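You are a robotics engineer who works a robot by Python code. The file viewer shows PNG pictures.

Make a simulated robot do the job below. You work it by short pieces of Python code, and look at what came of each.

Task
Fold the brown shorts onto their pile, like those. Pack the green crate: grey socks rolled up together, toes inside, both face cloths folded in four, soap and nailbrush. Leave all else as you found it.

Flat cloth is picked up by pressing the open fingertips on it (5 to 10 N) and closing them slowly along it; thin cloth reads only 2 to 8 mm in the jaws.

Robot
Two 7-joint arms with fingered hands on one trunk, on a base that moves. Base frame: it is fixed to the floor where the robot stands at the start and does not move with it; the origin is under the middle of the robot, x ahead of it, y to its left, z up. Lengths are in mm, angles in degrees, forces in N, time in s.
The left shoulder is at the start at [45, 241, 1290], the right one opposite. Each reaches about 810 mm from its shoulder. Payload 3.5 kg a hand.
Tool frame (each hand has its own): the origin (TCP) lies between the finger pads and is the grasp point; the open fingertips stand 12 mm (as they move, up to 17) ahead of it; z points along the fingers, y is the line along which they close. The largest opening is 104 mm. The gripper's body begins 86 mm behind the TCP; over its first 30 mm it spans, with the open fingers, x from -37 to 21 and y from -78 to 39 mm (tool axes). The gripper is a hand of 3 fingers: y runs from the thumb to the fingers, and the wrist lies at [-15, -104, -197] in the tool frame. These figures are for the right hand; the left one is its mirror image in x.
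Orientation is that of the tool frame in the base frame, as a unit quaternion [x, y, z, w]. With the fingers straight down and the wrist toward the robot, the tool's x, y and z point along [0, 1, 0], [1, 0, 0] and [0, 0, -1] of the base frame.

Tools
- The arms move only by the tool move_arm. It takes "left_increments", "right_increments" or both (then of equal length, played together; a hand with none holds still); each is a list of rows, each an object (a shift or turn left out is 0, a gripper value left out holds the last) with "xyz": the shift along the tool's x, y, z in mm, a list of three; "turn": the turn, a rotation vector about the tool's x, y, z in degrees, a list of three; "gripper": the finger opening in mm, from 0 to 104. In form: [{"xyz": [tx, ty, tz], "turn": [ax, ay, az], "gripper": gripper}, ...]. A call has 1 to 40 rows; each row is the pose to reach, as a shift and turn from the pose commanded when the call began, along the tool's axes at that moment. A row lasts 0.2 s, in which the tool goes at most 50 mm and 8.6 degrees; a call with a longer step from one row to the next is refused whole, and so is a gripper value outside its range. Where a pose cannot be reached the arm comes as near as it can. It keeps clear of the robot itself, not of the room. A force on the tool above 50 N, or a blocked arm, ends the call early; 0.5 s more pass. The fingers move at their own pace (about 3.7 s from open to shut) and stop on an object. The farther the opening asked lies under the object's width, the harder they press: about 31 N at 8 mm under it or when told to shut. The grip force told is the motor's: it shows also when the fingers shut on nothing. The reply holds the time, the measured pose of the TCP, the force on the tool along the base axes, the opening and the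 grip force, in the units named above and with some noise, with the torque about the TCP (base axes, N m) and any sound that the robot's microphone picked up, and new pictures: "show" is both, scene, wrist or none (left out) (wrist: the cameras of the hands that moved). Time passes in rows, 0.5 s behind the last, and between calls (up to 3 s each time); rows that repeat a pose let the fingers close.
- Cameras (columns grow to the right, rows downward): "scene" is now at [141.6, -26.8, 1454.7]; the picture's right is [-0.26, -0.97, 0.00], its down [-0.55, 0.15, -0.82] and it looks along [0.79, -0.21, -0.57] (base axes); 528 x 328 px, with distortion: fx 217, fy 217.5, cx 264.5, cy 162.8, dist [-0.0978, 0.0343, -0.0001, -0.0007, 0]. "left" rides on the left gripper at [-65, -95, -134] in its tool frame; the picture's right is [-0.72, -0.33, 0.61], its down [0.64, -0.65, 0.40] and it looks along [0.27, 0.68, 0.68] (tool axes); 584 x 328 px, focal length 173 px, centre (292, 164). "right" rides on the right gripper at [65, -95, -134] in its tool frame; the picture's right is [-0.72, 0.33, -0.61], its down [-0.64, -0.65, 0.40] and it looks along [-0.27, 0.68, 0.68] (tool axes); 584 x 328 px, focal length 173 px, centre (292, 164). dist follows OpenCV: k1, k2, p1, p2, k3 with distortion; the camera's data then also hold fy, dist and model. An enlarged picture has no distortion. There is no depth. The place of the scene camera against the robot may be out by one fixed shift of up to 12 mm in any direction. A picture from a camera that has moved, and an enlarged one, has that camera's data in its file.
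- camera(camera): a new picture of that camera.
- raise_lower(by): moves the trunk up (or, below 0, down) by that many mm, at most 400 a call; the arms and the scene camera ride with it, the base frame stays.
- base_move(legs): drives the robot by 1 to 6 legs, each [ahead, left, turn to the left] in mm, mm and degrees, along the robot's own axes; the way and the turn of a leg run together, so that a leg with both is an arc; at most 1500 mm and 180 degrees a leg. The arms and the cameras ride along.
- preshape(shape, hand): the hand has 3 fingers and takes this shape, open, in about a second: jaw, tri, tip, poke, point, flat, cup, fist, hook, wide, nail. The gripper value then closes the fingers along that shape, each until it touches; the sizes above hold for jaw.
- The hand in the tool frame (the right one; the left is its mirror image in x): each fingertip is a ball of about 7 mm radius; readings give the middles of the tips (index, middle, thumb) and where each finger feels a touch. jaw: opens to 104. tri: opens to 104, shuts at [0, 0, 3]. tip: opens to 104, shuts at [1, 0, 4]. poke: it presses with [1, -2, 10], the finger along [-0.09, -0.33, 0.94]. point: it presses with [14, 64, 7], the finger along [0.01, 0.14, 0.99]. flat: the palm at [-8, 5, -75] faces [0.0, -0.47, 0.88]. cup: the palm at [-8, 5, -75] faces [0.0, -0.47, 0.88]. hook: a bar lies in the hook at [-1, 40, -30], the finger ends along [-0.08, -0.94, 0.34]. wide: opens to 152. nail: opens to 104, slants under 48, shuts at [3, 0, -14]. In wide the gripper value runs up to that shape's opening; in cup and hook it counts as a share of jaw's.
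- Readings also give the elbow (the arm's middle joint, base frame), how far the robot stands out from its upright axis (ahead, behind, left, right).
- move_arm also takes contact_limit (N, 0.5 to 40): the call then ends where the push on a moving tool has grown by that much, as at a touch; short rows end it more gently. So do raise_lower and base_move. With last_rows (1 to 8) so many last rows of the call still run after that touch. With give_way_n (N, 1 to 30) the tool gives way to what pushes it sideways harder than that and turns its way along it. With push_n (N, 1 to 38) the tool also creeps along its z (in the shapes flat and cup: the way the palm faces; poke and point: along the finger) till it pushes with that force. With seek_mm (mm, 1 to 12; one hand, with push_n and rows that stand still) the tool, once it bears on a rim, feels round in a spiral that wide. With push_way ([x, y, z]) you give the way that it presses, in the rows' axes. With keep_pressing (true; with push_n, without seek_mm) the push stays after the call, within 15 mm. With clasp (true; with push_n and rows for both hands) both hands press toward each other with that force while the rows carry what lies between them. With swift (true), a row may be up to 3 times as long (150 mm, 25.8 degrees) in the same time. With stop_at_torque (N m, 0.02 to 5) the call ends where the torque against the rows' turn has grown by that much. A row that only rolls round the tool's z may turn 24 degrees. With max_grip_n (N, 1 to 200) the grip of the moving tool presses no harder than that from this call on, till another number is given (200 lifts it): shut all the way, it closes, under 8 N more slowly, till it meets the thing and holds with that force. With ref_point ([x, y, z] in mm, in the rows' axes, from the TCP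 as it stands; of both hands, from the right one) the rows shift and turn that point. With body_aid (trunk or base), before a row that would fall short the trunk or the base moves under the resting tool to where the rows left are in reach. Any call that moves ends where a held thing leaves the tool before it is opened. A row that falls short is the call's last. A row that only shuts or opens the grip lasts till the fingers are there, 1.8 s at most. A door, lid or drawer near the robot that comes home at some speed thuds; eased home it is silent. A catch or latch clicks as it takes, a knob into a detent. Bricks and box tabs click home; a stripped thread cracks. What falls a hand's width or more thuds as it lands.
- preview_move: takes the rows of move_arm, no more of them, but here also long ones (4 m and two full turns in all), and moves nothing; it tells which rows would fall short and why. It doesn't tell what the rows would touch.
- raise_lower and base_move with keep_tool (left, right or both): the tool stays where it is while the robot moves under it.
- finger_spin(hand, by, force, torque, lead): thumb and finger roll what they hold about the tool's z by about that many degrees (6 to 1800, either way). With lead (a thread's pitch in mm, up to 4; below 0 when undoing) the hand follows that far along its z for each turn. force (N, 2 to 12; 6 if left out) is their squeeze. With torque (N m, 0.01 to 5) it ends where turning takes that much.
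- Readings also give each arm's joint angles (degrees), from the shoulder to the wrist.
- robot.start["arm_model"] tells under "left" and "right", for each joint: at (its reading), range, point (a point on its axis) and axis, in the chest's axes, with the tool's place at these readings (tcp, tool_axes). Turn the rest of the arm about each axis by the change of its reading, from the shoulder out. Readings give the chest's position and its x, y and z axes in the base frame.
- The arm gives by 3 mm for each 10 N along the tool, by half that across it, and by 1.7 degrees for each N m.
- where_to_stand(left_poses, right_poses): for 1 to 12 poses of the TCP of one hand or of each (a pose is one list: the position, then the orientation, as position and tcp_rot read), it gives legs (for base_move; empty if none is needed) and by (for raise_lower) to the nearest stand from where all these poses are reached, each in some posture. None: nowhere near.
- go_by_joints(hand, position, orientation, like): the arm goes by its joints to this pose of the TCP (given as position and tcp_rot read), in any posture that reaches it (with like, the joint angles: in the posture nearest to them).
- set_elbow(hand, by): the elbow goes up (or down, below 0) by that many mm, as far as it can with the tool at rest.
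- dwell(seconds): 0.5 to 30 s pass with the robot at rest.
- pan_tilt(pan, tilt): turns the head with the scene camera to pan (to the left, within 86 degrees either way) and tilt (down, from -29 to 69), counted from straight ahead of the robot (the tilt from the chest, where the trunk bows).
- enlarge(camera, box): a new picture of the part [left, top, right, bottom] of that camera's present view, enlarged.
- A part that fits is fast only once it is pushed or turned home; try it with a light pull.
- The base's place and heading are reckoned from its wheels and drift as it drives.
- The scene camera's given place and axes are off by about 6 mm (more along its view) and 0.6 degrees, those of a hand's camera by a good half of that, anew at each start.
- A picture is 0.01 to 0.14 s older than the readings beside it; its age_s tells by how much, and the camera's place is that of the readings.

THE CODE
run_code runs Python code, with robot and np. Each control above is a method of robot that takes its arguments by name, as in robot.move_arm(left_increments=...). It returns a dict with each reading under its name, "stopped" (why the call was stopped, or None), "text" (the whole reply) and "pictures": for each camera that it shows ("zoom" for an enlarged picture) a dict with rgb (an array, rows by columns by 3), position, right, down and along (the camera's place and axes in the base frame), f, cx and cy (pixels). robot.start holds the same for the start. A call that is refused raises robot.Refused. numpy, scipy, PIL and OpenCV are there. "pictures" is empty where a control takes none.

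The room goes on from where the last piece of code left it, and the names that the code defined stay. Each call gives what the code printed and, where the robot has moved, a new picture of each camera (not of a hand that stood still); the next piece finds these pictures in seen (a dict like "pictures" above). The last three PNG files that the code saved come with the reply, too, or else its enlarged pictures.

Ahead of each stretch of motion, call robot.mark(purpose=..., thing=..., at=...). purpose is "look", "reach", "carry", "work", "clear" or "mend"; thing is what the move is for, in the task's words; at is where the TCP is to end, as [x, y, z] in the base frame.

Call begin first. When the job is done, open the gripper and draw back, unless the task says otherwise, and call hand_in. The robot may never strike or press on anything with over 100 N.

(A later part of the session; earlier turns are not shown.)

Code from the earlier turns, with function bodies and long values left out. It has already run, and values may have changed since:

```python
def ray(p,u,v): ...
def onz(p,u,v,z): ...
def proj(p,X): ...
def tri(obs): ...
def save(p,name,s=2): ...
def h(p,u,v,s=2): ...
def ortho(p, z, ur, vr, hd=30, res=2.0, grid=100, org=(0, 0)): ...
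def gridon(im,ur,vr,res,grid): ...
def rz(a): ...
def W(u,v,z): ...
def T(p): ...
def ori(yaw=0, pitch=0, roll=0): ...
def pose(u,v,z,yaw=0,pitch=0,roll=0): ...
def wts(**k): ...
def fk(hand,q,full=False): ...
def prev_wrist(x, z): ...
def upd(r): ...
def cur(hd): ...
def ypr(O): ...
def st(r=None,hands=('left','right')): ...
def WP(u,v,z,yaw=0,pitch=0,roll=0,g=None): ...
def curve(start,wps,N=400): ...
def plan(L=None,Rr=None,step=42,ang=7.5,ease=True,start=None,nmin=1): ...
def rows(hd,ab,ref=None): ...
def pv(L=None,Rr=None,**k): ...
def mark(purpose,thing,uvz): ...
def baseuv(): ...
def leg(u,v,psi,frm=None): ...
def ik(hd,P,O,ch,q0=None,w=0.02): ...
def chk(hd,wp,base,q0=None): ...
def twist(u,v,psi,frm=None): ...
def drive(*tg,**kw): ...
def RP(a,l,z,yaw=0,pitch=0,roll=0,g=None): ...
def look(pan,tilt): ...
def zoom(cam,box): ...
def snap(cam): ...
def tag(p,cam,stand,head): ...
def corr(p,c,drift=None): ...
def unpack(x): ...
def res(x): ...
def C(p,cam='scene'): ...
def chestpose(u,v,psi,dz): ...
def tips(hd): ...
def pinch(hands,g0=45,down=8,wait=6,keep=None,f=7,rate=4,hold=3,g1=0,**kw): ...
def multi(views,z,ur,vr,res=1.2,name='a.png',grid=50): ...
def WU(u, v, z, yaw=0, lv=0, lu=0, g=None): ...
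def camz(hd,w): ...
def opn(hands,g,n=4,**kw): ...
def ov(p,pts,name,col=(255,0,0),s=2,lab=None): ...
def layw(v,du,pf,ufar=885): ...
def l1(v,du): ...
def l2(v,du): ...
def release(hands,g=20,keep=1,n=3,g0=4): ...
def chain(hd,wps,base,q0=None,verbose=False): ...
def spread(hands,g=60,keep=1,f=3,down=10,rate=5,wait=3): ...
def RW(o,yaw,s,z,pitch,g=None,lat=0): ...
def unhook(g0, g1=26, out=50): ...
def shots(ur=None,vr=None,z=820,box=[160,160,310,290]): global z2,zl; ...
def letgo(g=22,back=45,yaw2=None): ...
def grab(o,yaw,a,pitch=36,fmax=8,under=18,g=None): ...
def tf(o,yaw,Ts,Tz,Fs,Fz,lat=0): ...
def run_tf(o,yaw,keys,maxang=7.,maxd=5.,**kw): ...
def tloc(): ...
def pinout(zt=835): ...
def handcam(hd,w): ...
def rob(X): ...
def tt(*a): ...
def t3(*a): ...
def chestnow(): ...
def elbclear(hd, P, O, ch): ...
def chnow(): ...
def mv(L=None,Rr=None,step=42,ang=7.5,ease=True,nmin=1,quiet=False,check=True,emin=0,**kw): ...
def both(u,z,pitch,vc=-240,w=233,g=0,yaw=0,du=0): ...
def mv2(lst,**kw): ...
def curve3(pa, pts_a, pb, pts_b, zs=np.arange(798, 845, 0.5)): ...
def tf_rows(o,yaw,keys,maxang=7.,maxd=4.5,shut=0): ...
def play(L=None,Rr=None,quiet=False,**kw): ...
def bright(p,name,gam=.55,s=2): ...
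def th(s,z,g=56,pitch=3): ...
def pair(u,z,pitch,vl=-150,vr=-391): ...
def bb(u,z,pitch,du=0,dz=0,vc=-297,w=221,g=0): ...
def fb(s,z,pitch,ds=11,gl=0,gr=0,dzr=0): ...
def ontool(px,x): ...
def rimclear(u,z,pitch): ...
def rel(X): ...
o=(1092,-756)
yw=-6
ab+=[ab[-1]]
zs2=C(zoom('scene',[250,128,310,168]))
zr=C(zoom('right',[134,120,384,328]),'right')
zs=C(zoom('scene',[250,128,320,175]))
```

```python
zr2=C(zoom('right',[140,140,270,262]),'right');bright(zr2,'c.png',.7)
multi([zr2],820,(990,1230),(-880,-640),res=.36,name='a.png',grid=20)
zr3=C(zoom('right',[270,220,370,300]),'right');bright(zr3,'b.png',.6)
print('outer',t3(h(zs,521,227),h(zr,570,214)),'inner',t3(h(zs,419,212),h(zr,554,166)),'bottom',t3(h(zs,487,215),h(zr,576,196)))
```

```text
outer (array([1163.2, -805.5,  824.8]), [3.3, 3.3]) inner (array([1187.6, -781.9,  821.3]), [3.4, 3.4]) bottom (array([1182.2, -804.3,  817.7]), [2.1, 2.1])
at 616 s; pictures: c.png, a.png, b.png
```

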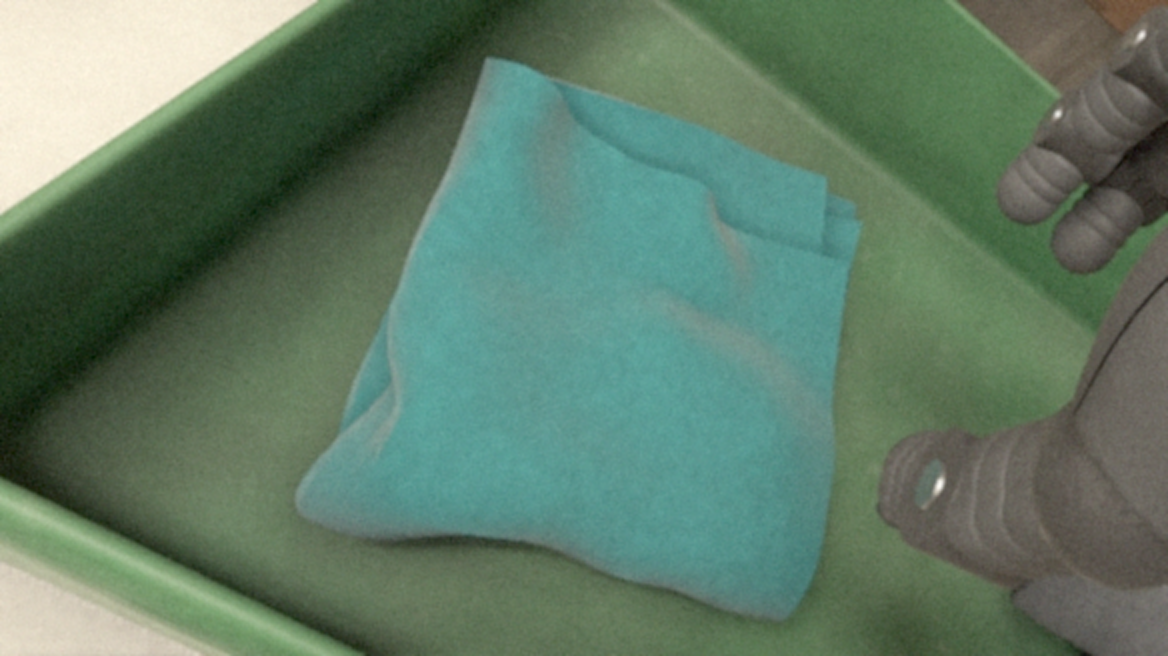

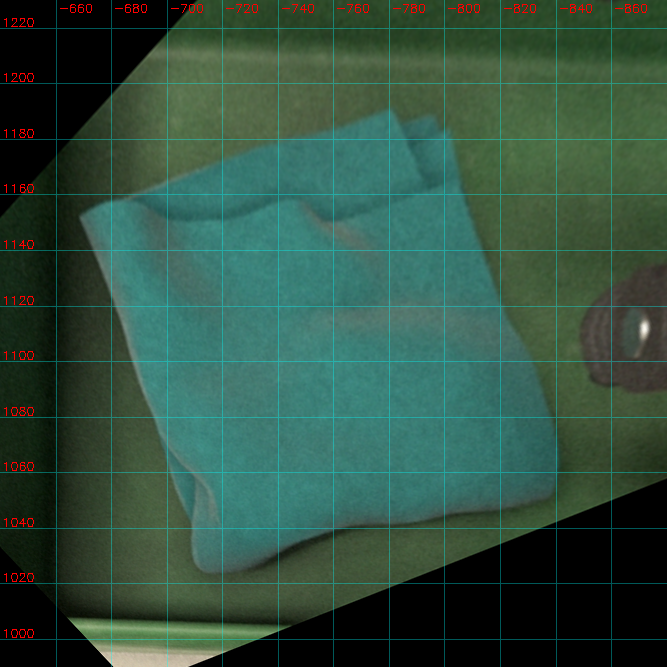

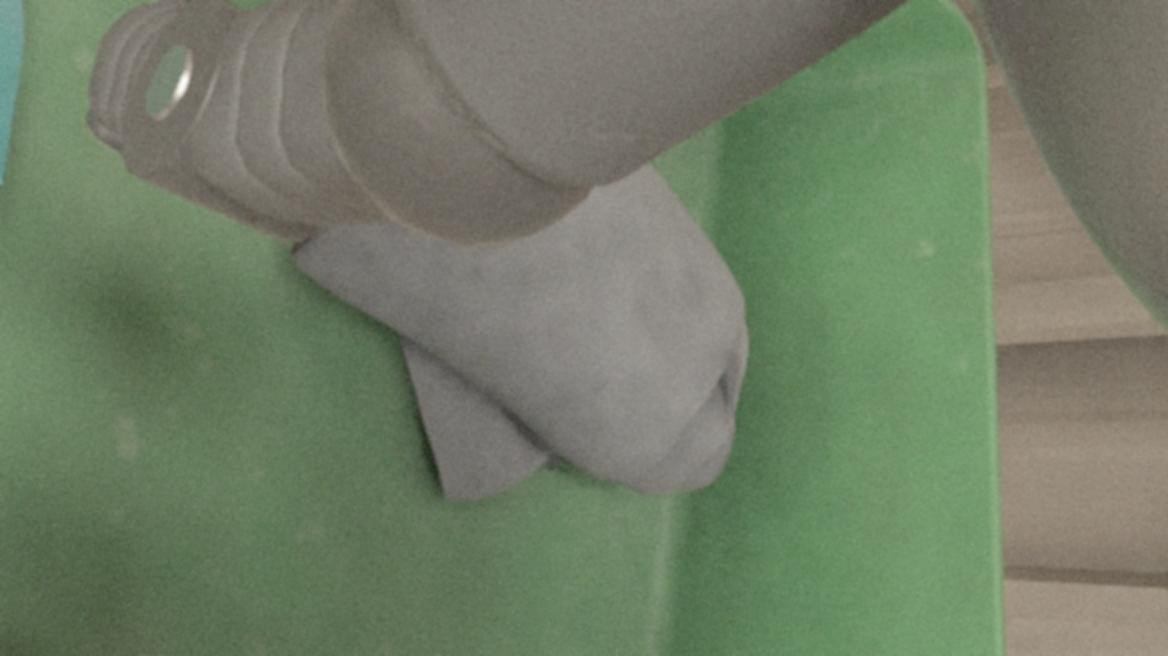

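```python
mark('reach','yellow face cloth',(960,300,822))
r=drive((315,-130,0))
ps=look(22,38)
zs=C(zoom('scene',[170,110,280,190]));bright(zs,'b.png',.9)
print(proj(C(ps),np.array([W(1030,310,810)])))
```

```text
L uvz [ 780.    94.4 1030.1] ypr [-6. 14.  0.] F [-0.1 -0.2 -0.4] gap 35.4 grip 0.1 q [78, 67, -62, 142, 45, -80, 66] elb [ 527.  376. 1139.]
R uvz [ 864.6 -760.5  982.5] ypr [-29.   2.  -0.] F [-0.8  0.6  0.2] gap 47.1 grip 0.1 q [66, 73, -46, 70, 62, -63, 24] elb [ 490. -655. 1138.]
base uv [ 316.3 -130.3] psi 0.2 chest [ 369.3 -131.2 1181. ] t 618.0
[[222.2 163.5]]
at 620 s; pictures: scene, right, left, b.png
```

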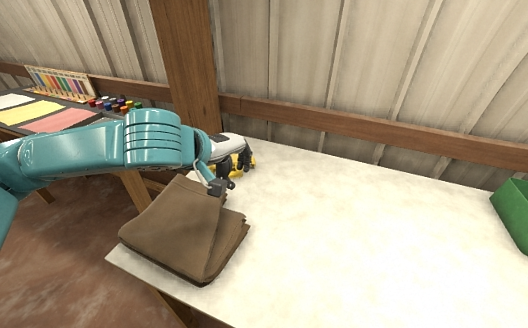

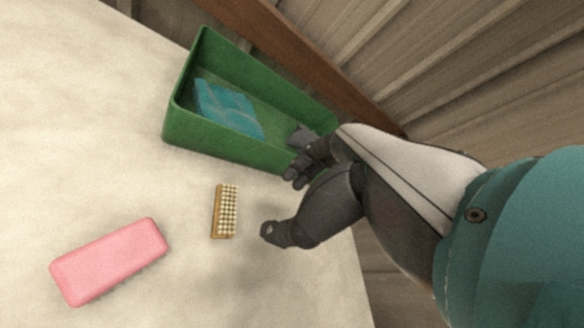

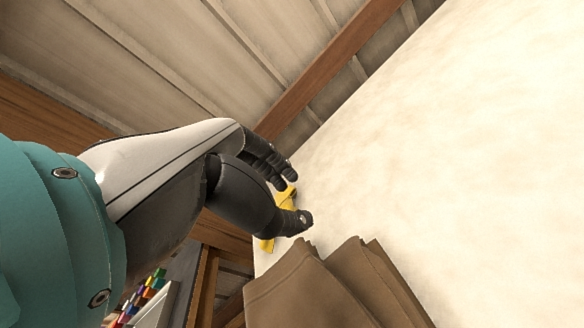

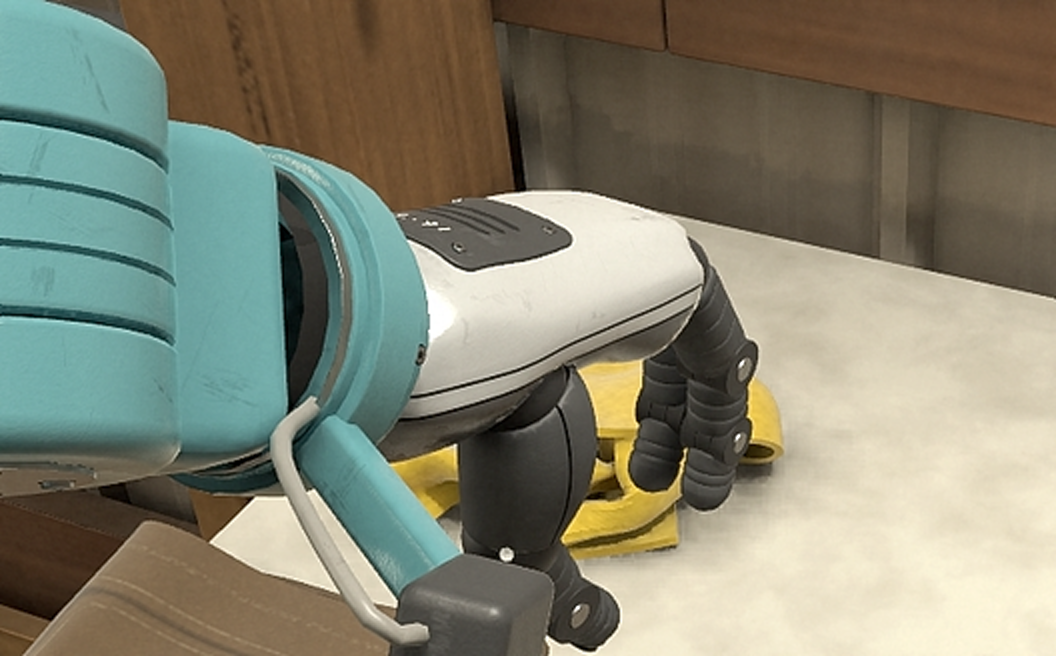

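```python
r=mv(L=[WP(880,220,1000,6,12,0,34),WP(945,330,960,14,10,0,34)])
zs=C(zoom('scene',[180,138,270,194]));bright(zs,'b.png',1.1)
pl_=C(snap('left'),'left');print(proj(pl_,np.array([W(940,360,805),W(980,235,805),W(1130,300,805),W(1050,215,805)])))
```

```text
L uvz [945.3 329.7 959.4] ypr [14. 10. -0.] F [-0.6 -0.1  0.3] gap 35.4 grip 0.0 q [74, 64, -64, 84, 52, -54, 40] elb [ 535.  370. 1125.]
base uv [ 316.5 -129.8] psi 0.2 chest [ 369.6 -130.9 1180.1] t 621.9
  > left joints allow a turn about the tool's z of: [70.0, -110.0]
[[344.2 247.8]
 [417.9 193.8]
 [347.3 147.8]
 [407.7 152.7]]
at 622 s; pictures: scene, left, b.png
```

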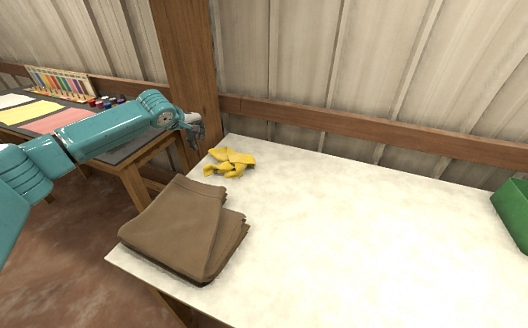

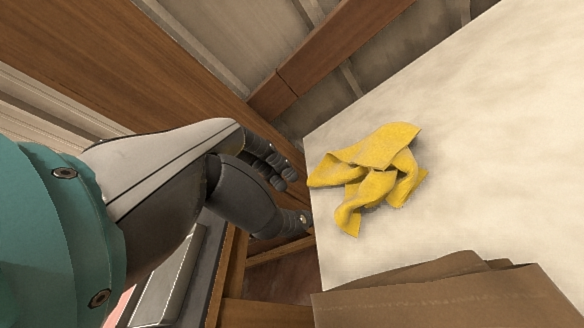

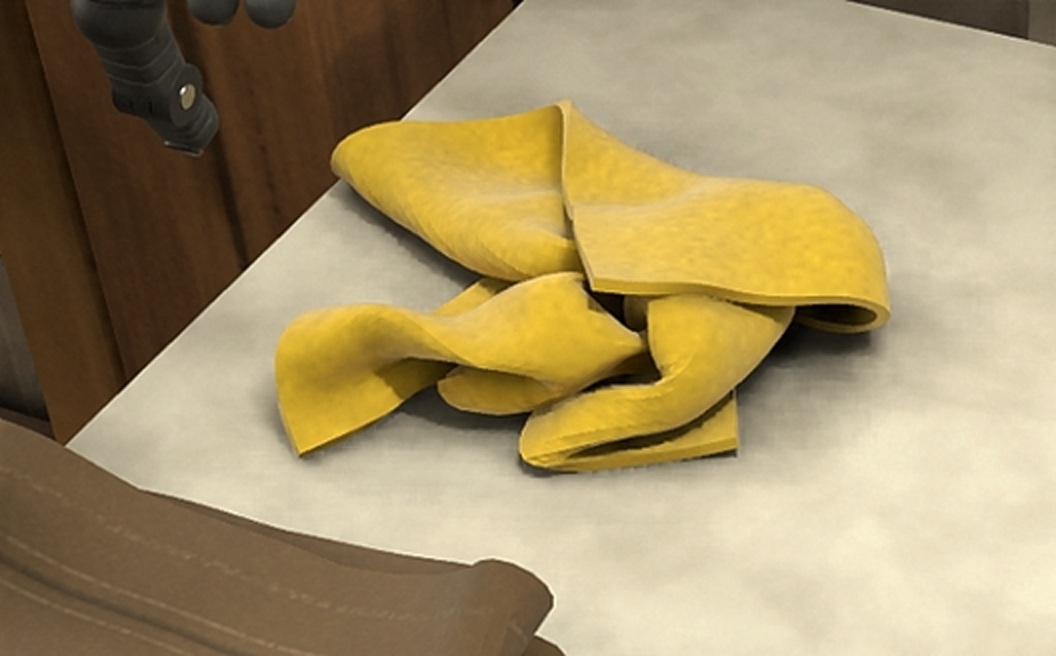

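```python
zl=C(zoom('left',[295,115,440,245]),'left');bright(zl,'c.png',1.0)
multi([zs,zl],812,(900,1160),(180,450),res=.47,name='a.png',grid=20)
```

```text
at 622 s; pictures: c.png, a.png
```

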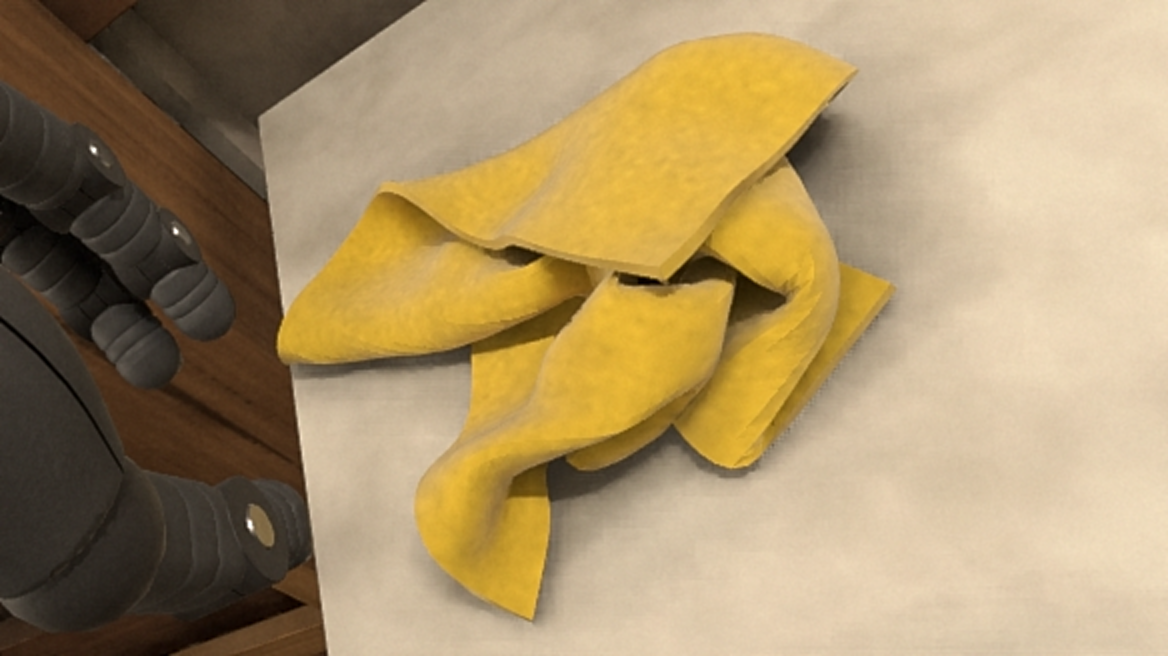

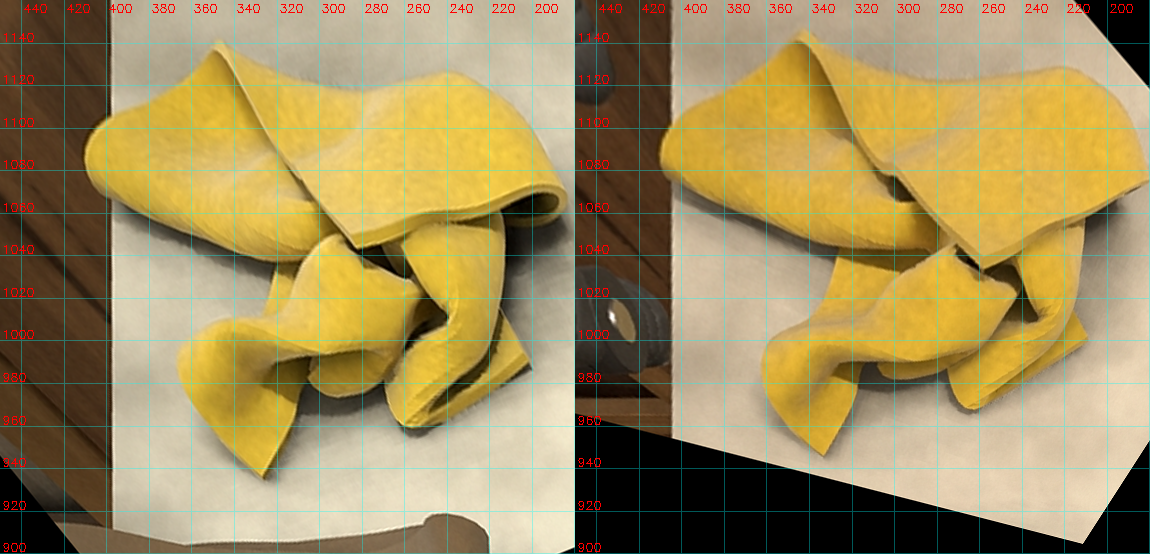

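```python
print('A',t3(h(zs,299,454),h(zl,533,617)))
print('B',t3(h(zs,594,279),h(zl,666,267)))
print('C',t3(h(zs,737,447),h(zl,894,287)))
Z=np.arange(795,860,.5)
print(curve3(zl,[(533,617),(485,597),(445,570),(420,525),(420,485)],zs,[(299,454),(283,420),(275,370),(285,335),(310,312),(360,302)],Z))
print(curve3(zl,[(533,617),(543,570),(550,520),(547,470)],zs,[(299,454),(345,435),(395,410),(420,390),(445,380)],Z))
za=C(zoom('left',[325,195,385,245]),'left');bright(za,'c.png',1.0)
zb=C(zoom('scene',[198,160,222,180]));bright(zb,'b.png',1.0)
```

```text
A (array([952.5, 340.1, 794. ]), [1.3, 1.3])
B (array([1004.9,  254.5,  854.7]), [1.9, 1.9])
C (array([1006.2,  208.7,  798.5]), [2.1, 2.1])
[[953.  338.8 795.    4.1]
 [942.6 332.2 845.    0.1]
 [964.8 353.  819.5   0.1]
 [981.3 357.7 820.    0.2]
 [996.6 356.1 816.5   0.2]]
[[952.8 338.6 795.5   0.2]
 [965.6 331.3 795.    0.2]
 [980.1 324.1 795.    0.1]
 [996.5 319.7 795.    0.6]]
at 622 s; pictures: c.png, b.png
```

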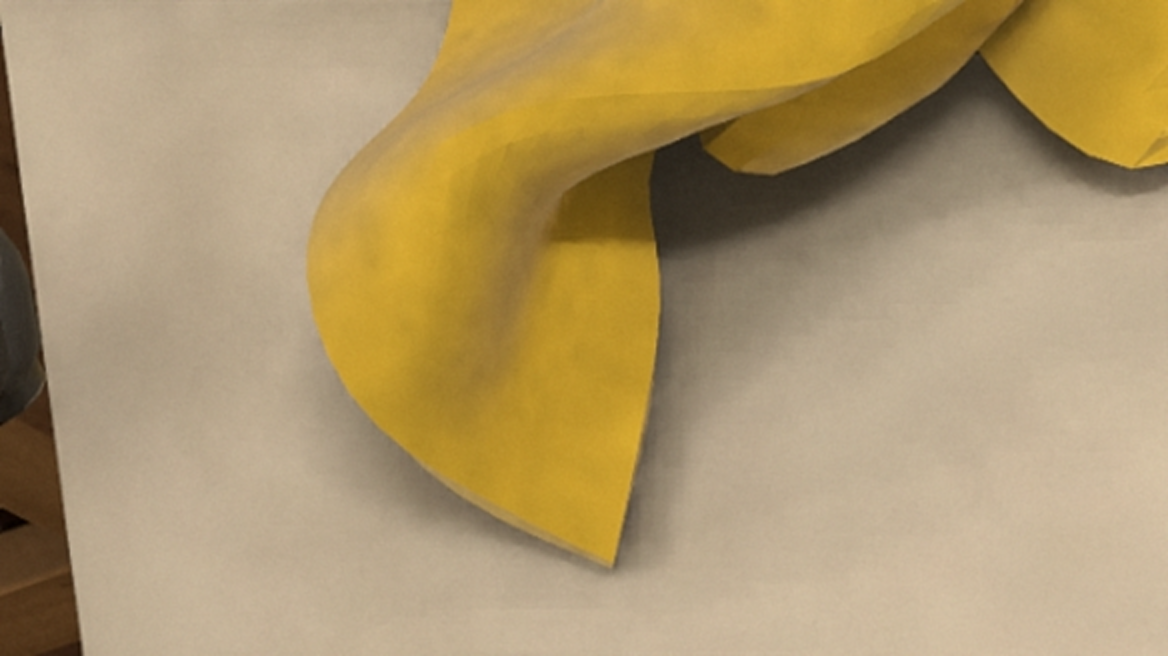

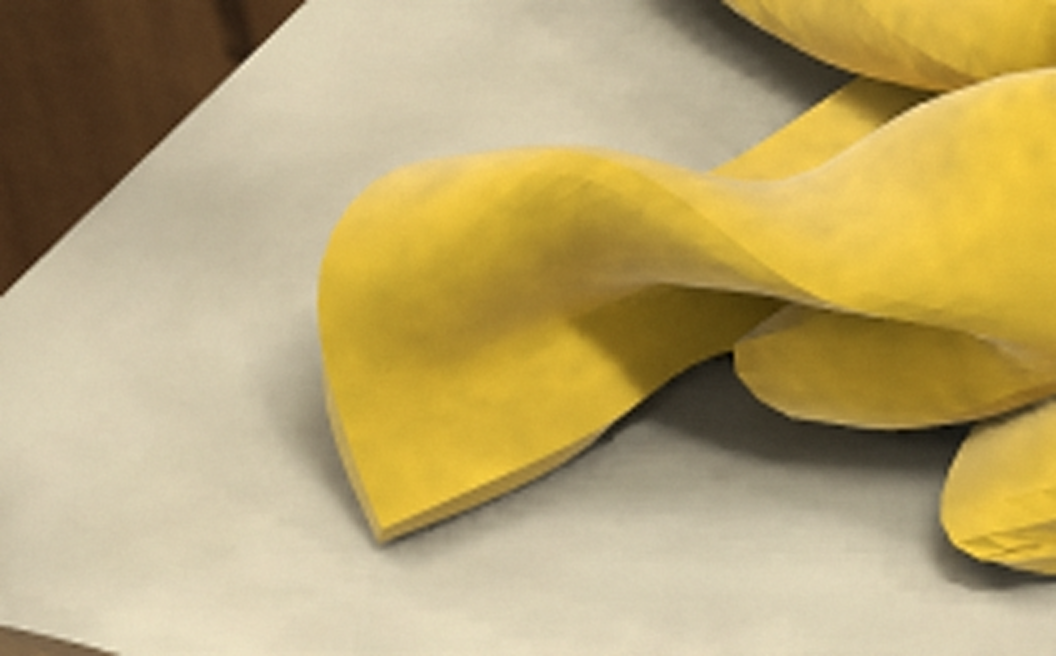

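```python
mark('reach','yellow face cloth',(973,343,812))
r=mv(L=[WP(955,331,880,36,8,0,30),WP(963,335,824,40,7,0,30)],step=30,quiet=True)
print(tips('left'))
za=C(zoom('left',[250,130,400,260]),'left');bright(za,'a.png',.8)
r=pinch(['left'],g0=30,down=11,wait=5,keep={'left':.9},f=6,max_grip_n=16)
print(tips('left'))
zl=C(zoom('left',[250,130,400,260]),'left');bright(zl,'c.png',.8)
zb=C(zoom('scene',[188,145,258,190]));bright(zb,'b.png',1.0)
```

```text
[[984.2 345.3 823.8]
 [972.9 358.8 822.8]
 [944.9 321.3 818.2]]
L uvz [973.5 344.3 811.1] ypr [40.  8.  0.] F [-1.9 -0.3  5.9] gap 11.7 grip 16.3 q [66, 43, -67, 57, 28, -54, 70] elb [ 595.  299. 1061.]
base uv [ 316.5 -129.8] psi 0.2 chest [ 368.6 -131.3 1181.1] t 626.9
  > left joints allow a turn about the tool's z of: [30.0, -40.0]
[[985.1 345.9 809.8]
 [975.  360.7 810. ]
 [969.2 338.1 809.9]]
at 627 s; pictures: scene, left, a.png, c.png, b.png
```

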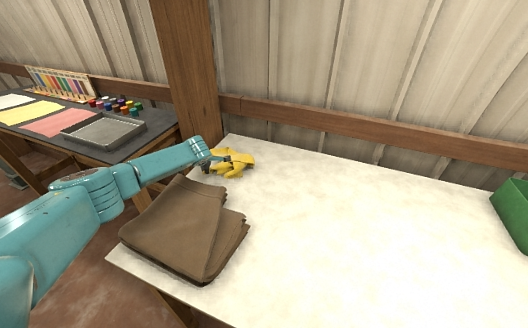

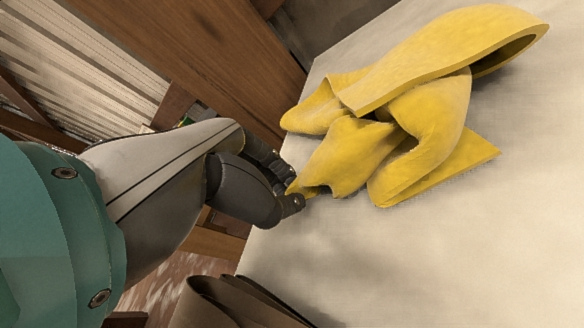

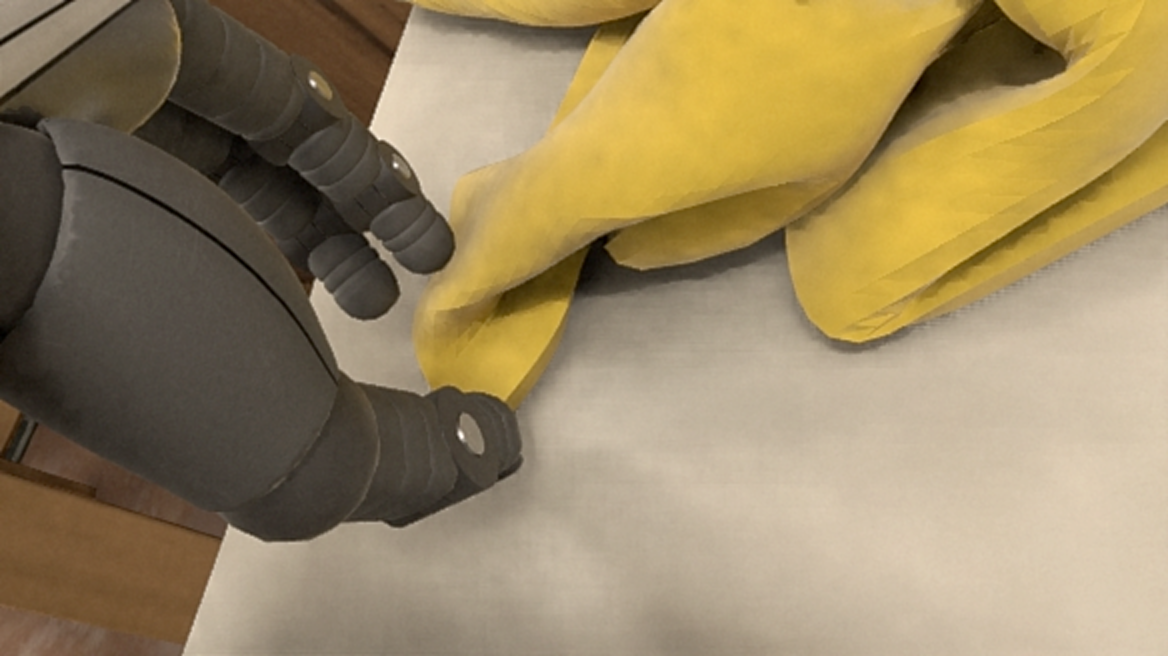

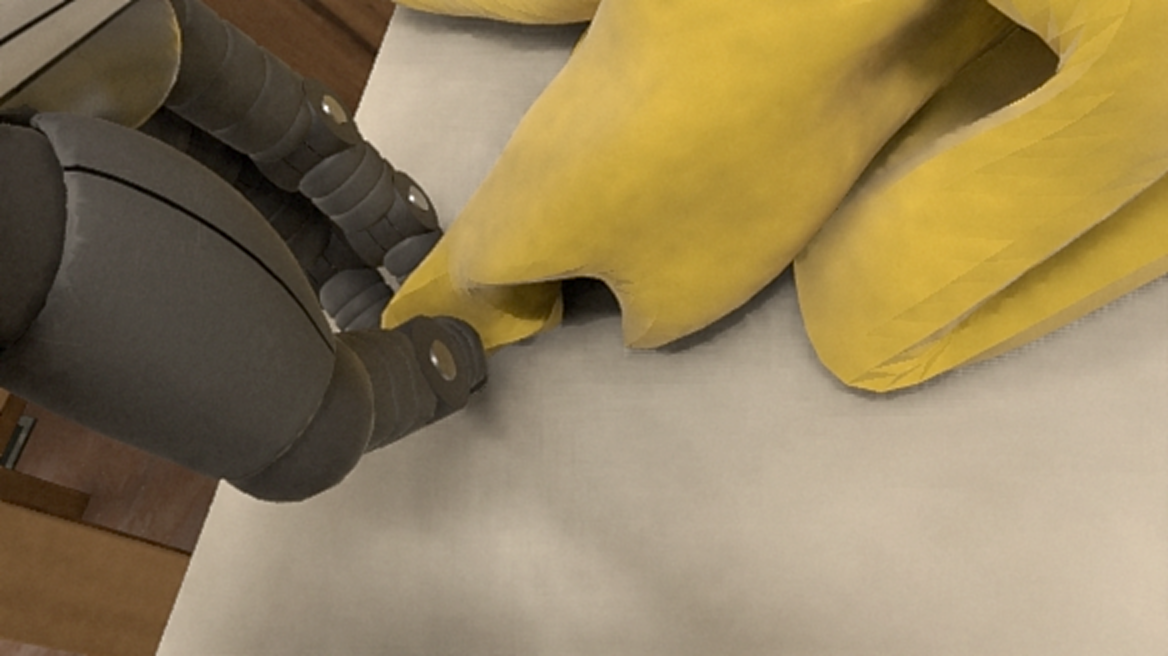

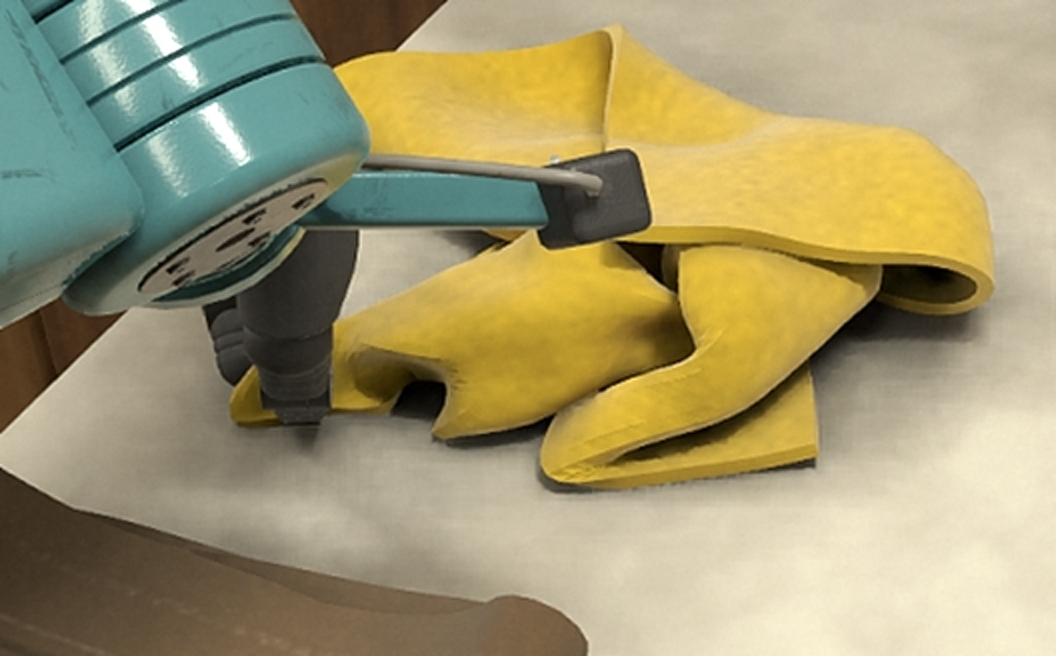

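```python
mark('carry','yellow face cloth',(950,-100,1205))
r=mv(L=[WP(978,335,865,36,10,0,0),WP(985,260,1010,22,20,0,0),WP(985,90,1150,8,32,0,0),WP(950,-100,1205,-2,38,0,0)],Rr=[WP(850,-720,1000,-22,4,0,40),WP(820,-640,1020,-10,8,0,34),WP(790,-540,1020,5,12,0,34),WP(770,-450,1010,20,14,0,34)],step=30)
ps=look(0,38)
zs=C(zoom('scene',[190,70,330,230]));bright(zs,'b.png',1.0)
pr_=C(snap('right'),'right');print(proj(pr_,np.array([W(950,-100,1100),W(950,-100,820)])))
```

```text
L uvz [ 950.7  -99.  1202.2] ypr [-2. 38. -0.] F [ 0.2  1.3 -0.4] gap 6.5 grip 16.0 q [97, 17, -66, 99, 21, -87, 65] elb [ 685.  172. 1183.]
R uvz [ 770.5 -449.4 1009.3] ypr [20. 14. -0.] F [-1.3  0.7  0.3] gap 35.9 grip 0.1 q [54, 93, -48, 133, 65, -41, 33] elb [ 407. -674. 1189.]
base uv [ 316.5 -129.8] psi 0.2 chest [ 369.4 -131.  1180.9] t 632.3
  > left joints allow a turn about the tool's z of: [130.0, -50.0]
  > right joints allow a turn about the tool's z of: [130.0, -200.0]
[[239.5 -37.4]
 [179.8  88.1]]
at 634 s; pictures: scene, right, left, b.png
```

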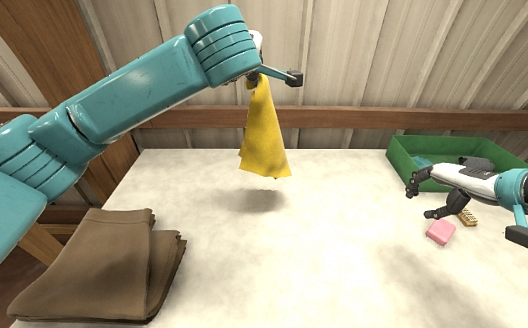

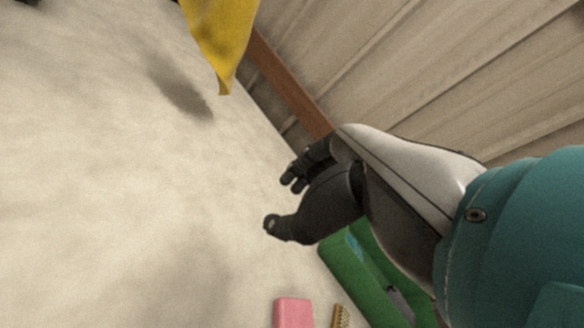

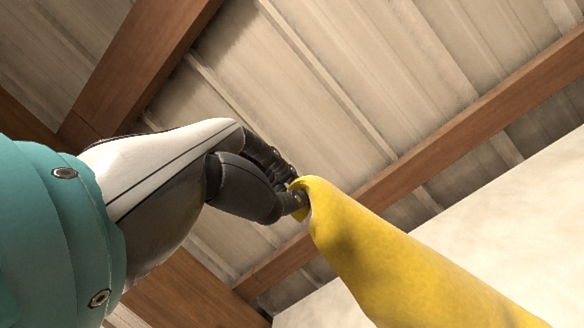

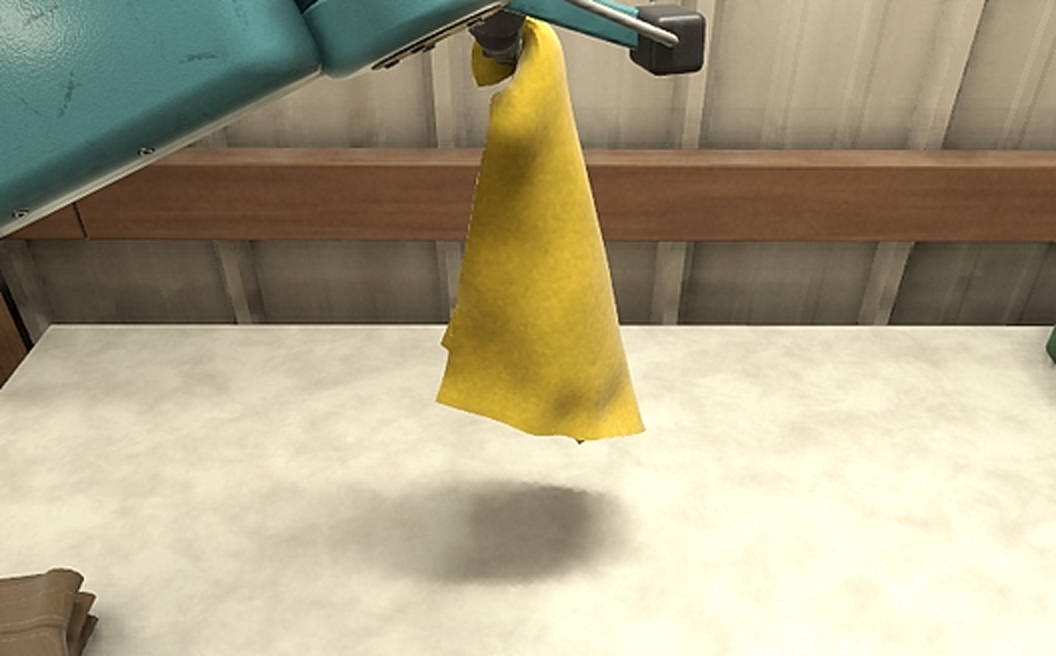

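```python
zs=C(zoom('scene',[225,130,305,195]));bright(zs,'b.png',1.0)
zr=C(zoom('right',[150,0,290,110]),'right');bright(zr,'c.png',.7)
zl=C(zoom('left',[270,160,420,280]),'left');bright(zl,'a.png',.9)
```

```text
at 638 s; pictures: b.png, c.png, a.png
```

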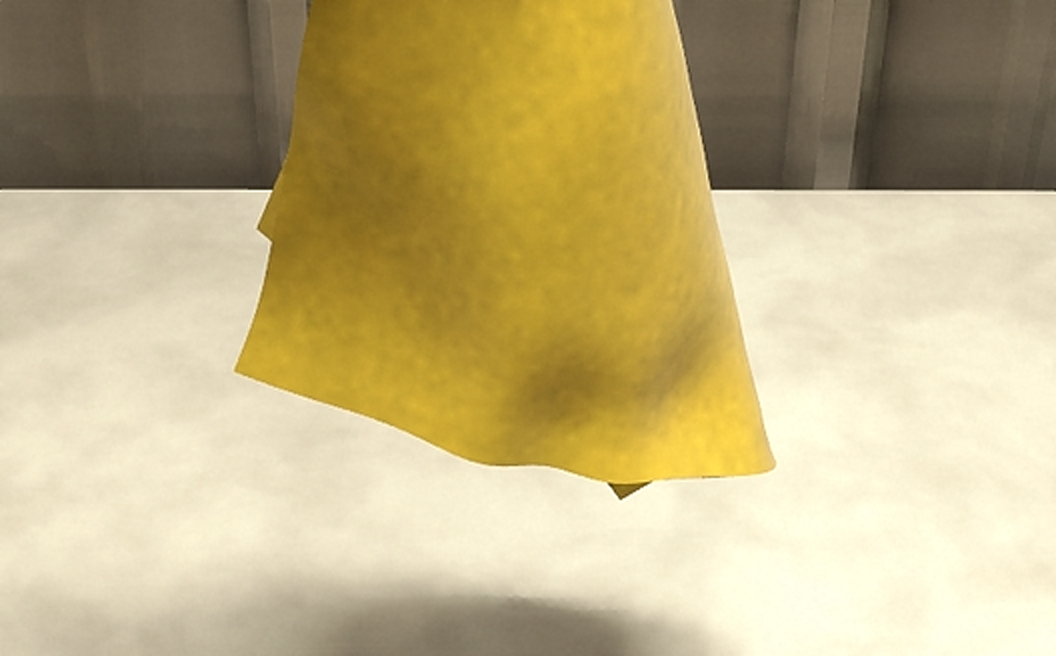

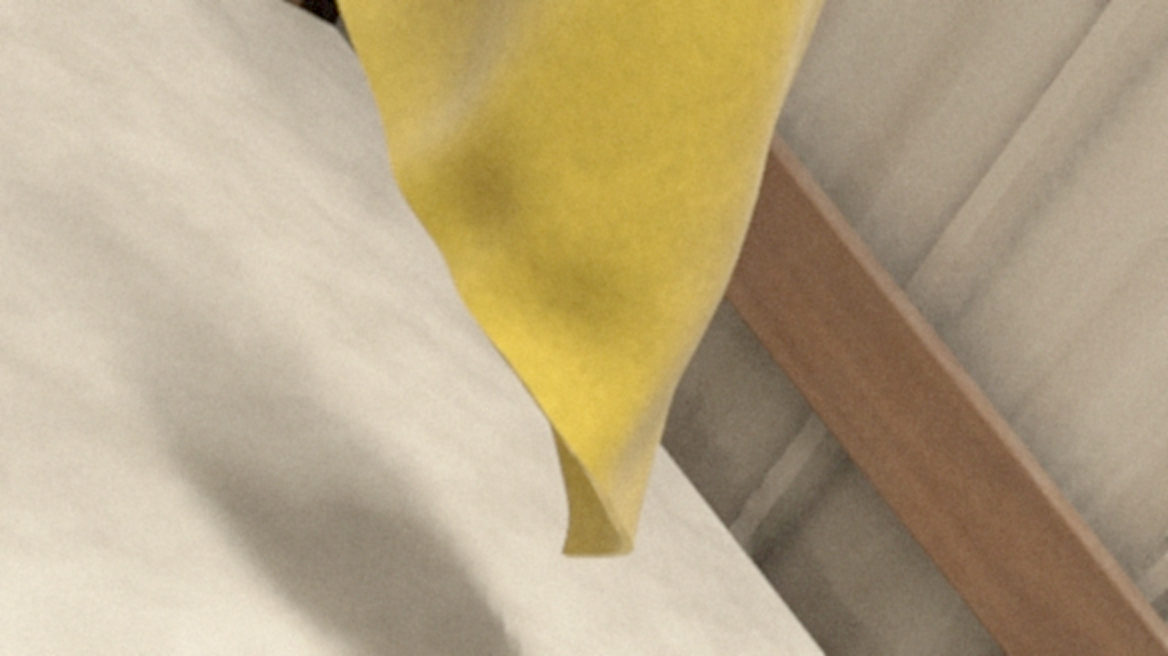

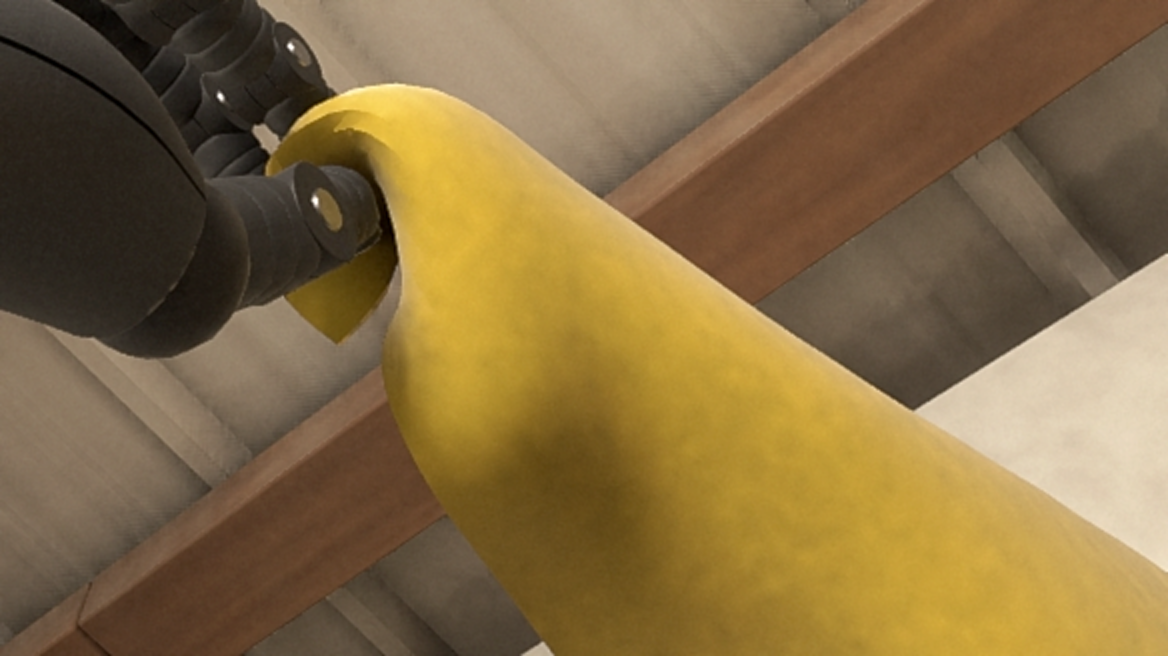

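```python
print('tip',t3(h(zs,620,498),h(zr,564,553)),'fold bottom',t3(h(zs,776,465),h(zr,632,550)),'bump',t3(h(zs,490,463),h(zr,400,185)))
P=W(950,-95,1195)
for nm,px in (('front',(235,371)),('back',(258,228))):
    for z_ in (920,940,960,980,1000): 
        X=onz(*h(zs,*px),z_);print(nm,T(X),round(np.linalg.norm(X-P)),proj(zr,X[None])*2)
```

```text
tip (array([ 993.2, -157.6,  868.9]), [0.3, 0.3]) fold bottom (array([ 963.6, -201.6,  912.5]), [2.6, 2.6]) bump (array([ 899.9, -117.7,  968. ]), [1.0, 1.0])
front [993.7 -39.2 920. ] 284 [[446.6 233.4]]
front [969.4 -43.2 940. ] 261 [[418.1 171.9]]
front [945.  -47.2 960. ] 240 [[384.6  99.7]]
front [920.6 -51.1 980. ] 221 [[344.7  13.9]]
front [ 896.3  -55.1 1000. ] 206 [[296.5 -89.9]]
back [1068.   -39.4  920. ] 304 [[585.4 287.5]]
back [1040.1  -43.3  940. ] 275 [[564.2 235.7]]
back [1012.2  -47.3  960. ] 248 [[539.4 175.5]]
back [984.3 -51.3 980. ] 222 [[510.3 104.5]]
back [ 956.5  -55.2 1000. ] 199 [[475.4  19.6]]
at 638 s; pictures: none, as the robot has not moved
```

```python
mark('work','yellow face cloth',(940,25,830))
r=mv(L=[WP(885,-220,1185,-2,38,0,0),WP(845,-280,1135,-2,32,0,0),WP(855,-250,1068,-2,24,0,0),WP(915,-218,1008,-2,18,0,0),WP(945,-125,930,-4,12,0,0),WP(945,-20,852,-8,8,0,0),WP(940,25,830,-10,6,0,0)],step=26)
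ps=look(0,45)
zs=C(zoom('scene',[200,130,380,250]));bright(zs,'b.png',1.0)
zr=C(zoom('right',[80,20,300,200]),'right');bright(zr,'c.png',.7)
zl=C(zoom('left',[270,0,584,300]),'left');bright(zl,'a.png',.9)
```

```text
L uvz [940.   24.5 829.8] ypr [-10.   6.  -0.] F [-0.8  0.1  0. ] gap 6.0 grip 16.6 q [83, 35, -98, 86, 37, -46, 66] elb [ 642.  258. 1104.]
base uv [ 316.5 -129.8] psi 0.2 chest [ 369.3 -130.8 1180.5] t 644.6
  > left joints allow a turn about the tool's z of: [20.0, -100.0]
at 646 s; pictures: scene, left, b.png, c.png, a.png
```

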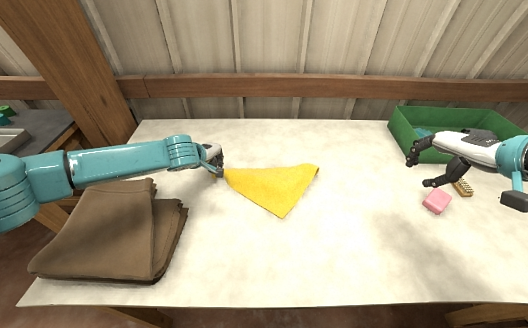

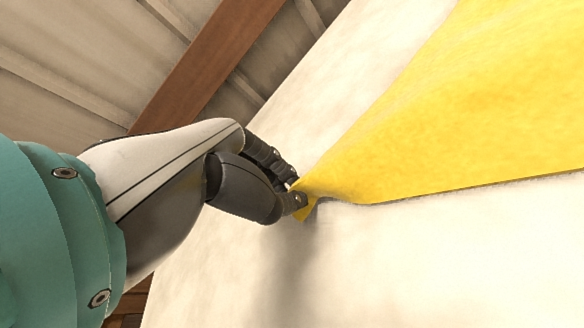

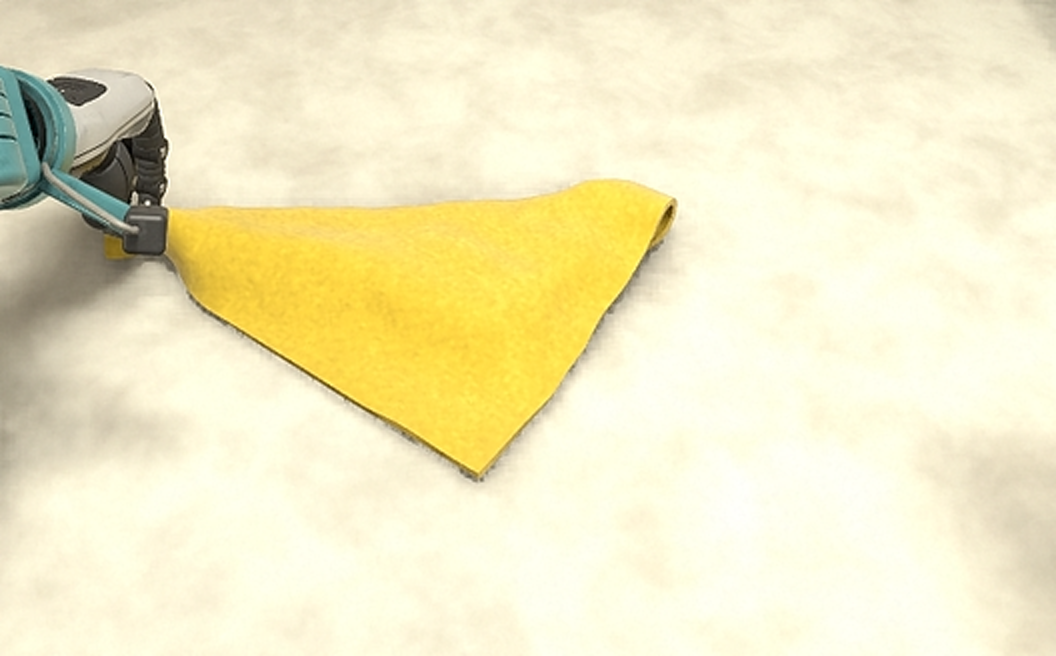

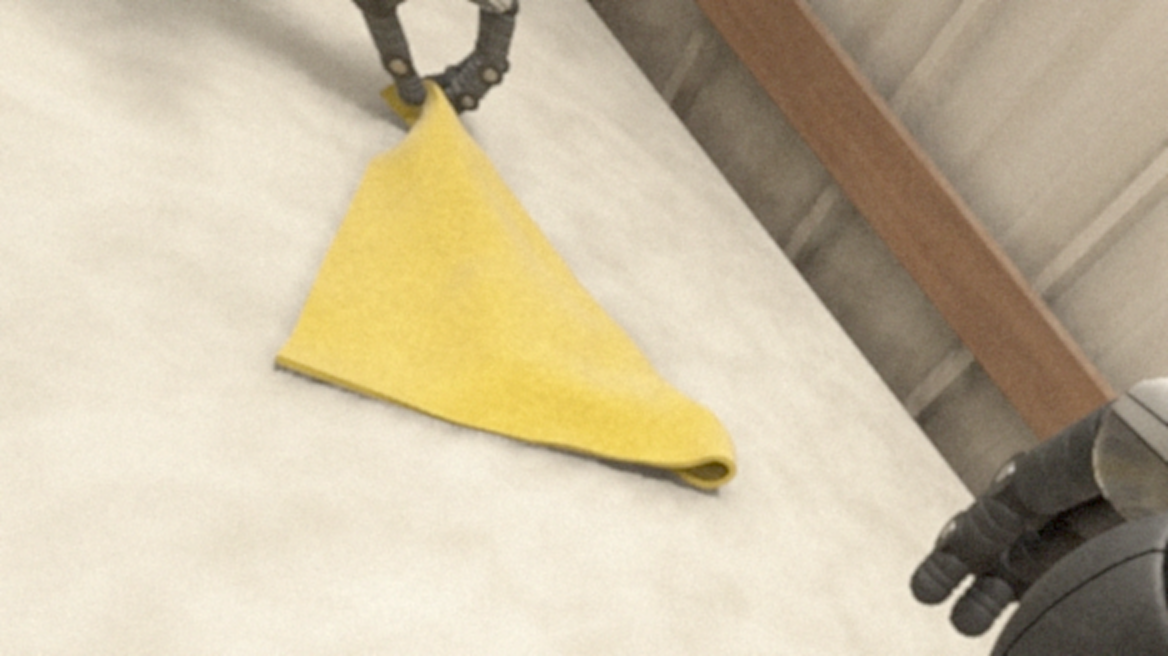

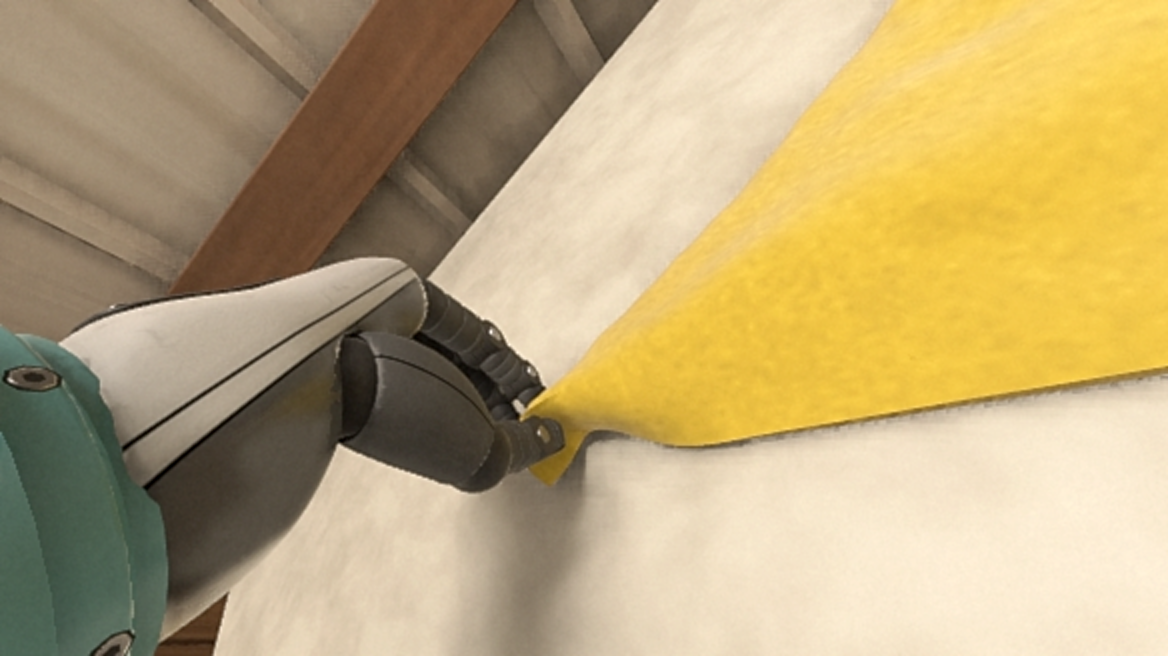

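```python
print('corner',t3(h(zs,479,472),h(zr,279,355)),T(onz(*h(zs,479,472),804)),T(onz(*h(zr,279,355),804)))
print('near edge',T(onz(*h(zs,340,390),804)),T(onz(*h(zs,200,302),804)),T(onz(*h(zr,330,250),804)))
print('right edge',T(onz(*h(zs,550,392),804)),T(onz(*h(zs,600,312),804)),T(onz(*h(zr,430,413),804)))
multi([zs,zr],805,(740,1040),(-320,60),res=.66,name='a.png',grid=50)
```

```text
corner (array([ 779.9, -174.2,  810.6]), [1.2, 1.2]) [ 782.4 -174.9  804. ] [ 784.4 -168.1  804. ]
near edge [ 832.5 -102.2  804. ] [893.2 -19.3 804. ] [835.3 -99.2 804. ]
right edge [ 831.3 -216.5  804. ] [ 886.3 -251.1  804. ] [ 825.  -209.2  804. ]
at 646 s; pictures: a.png
```

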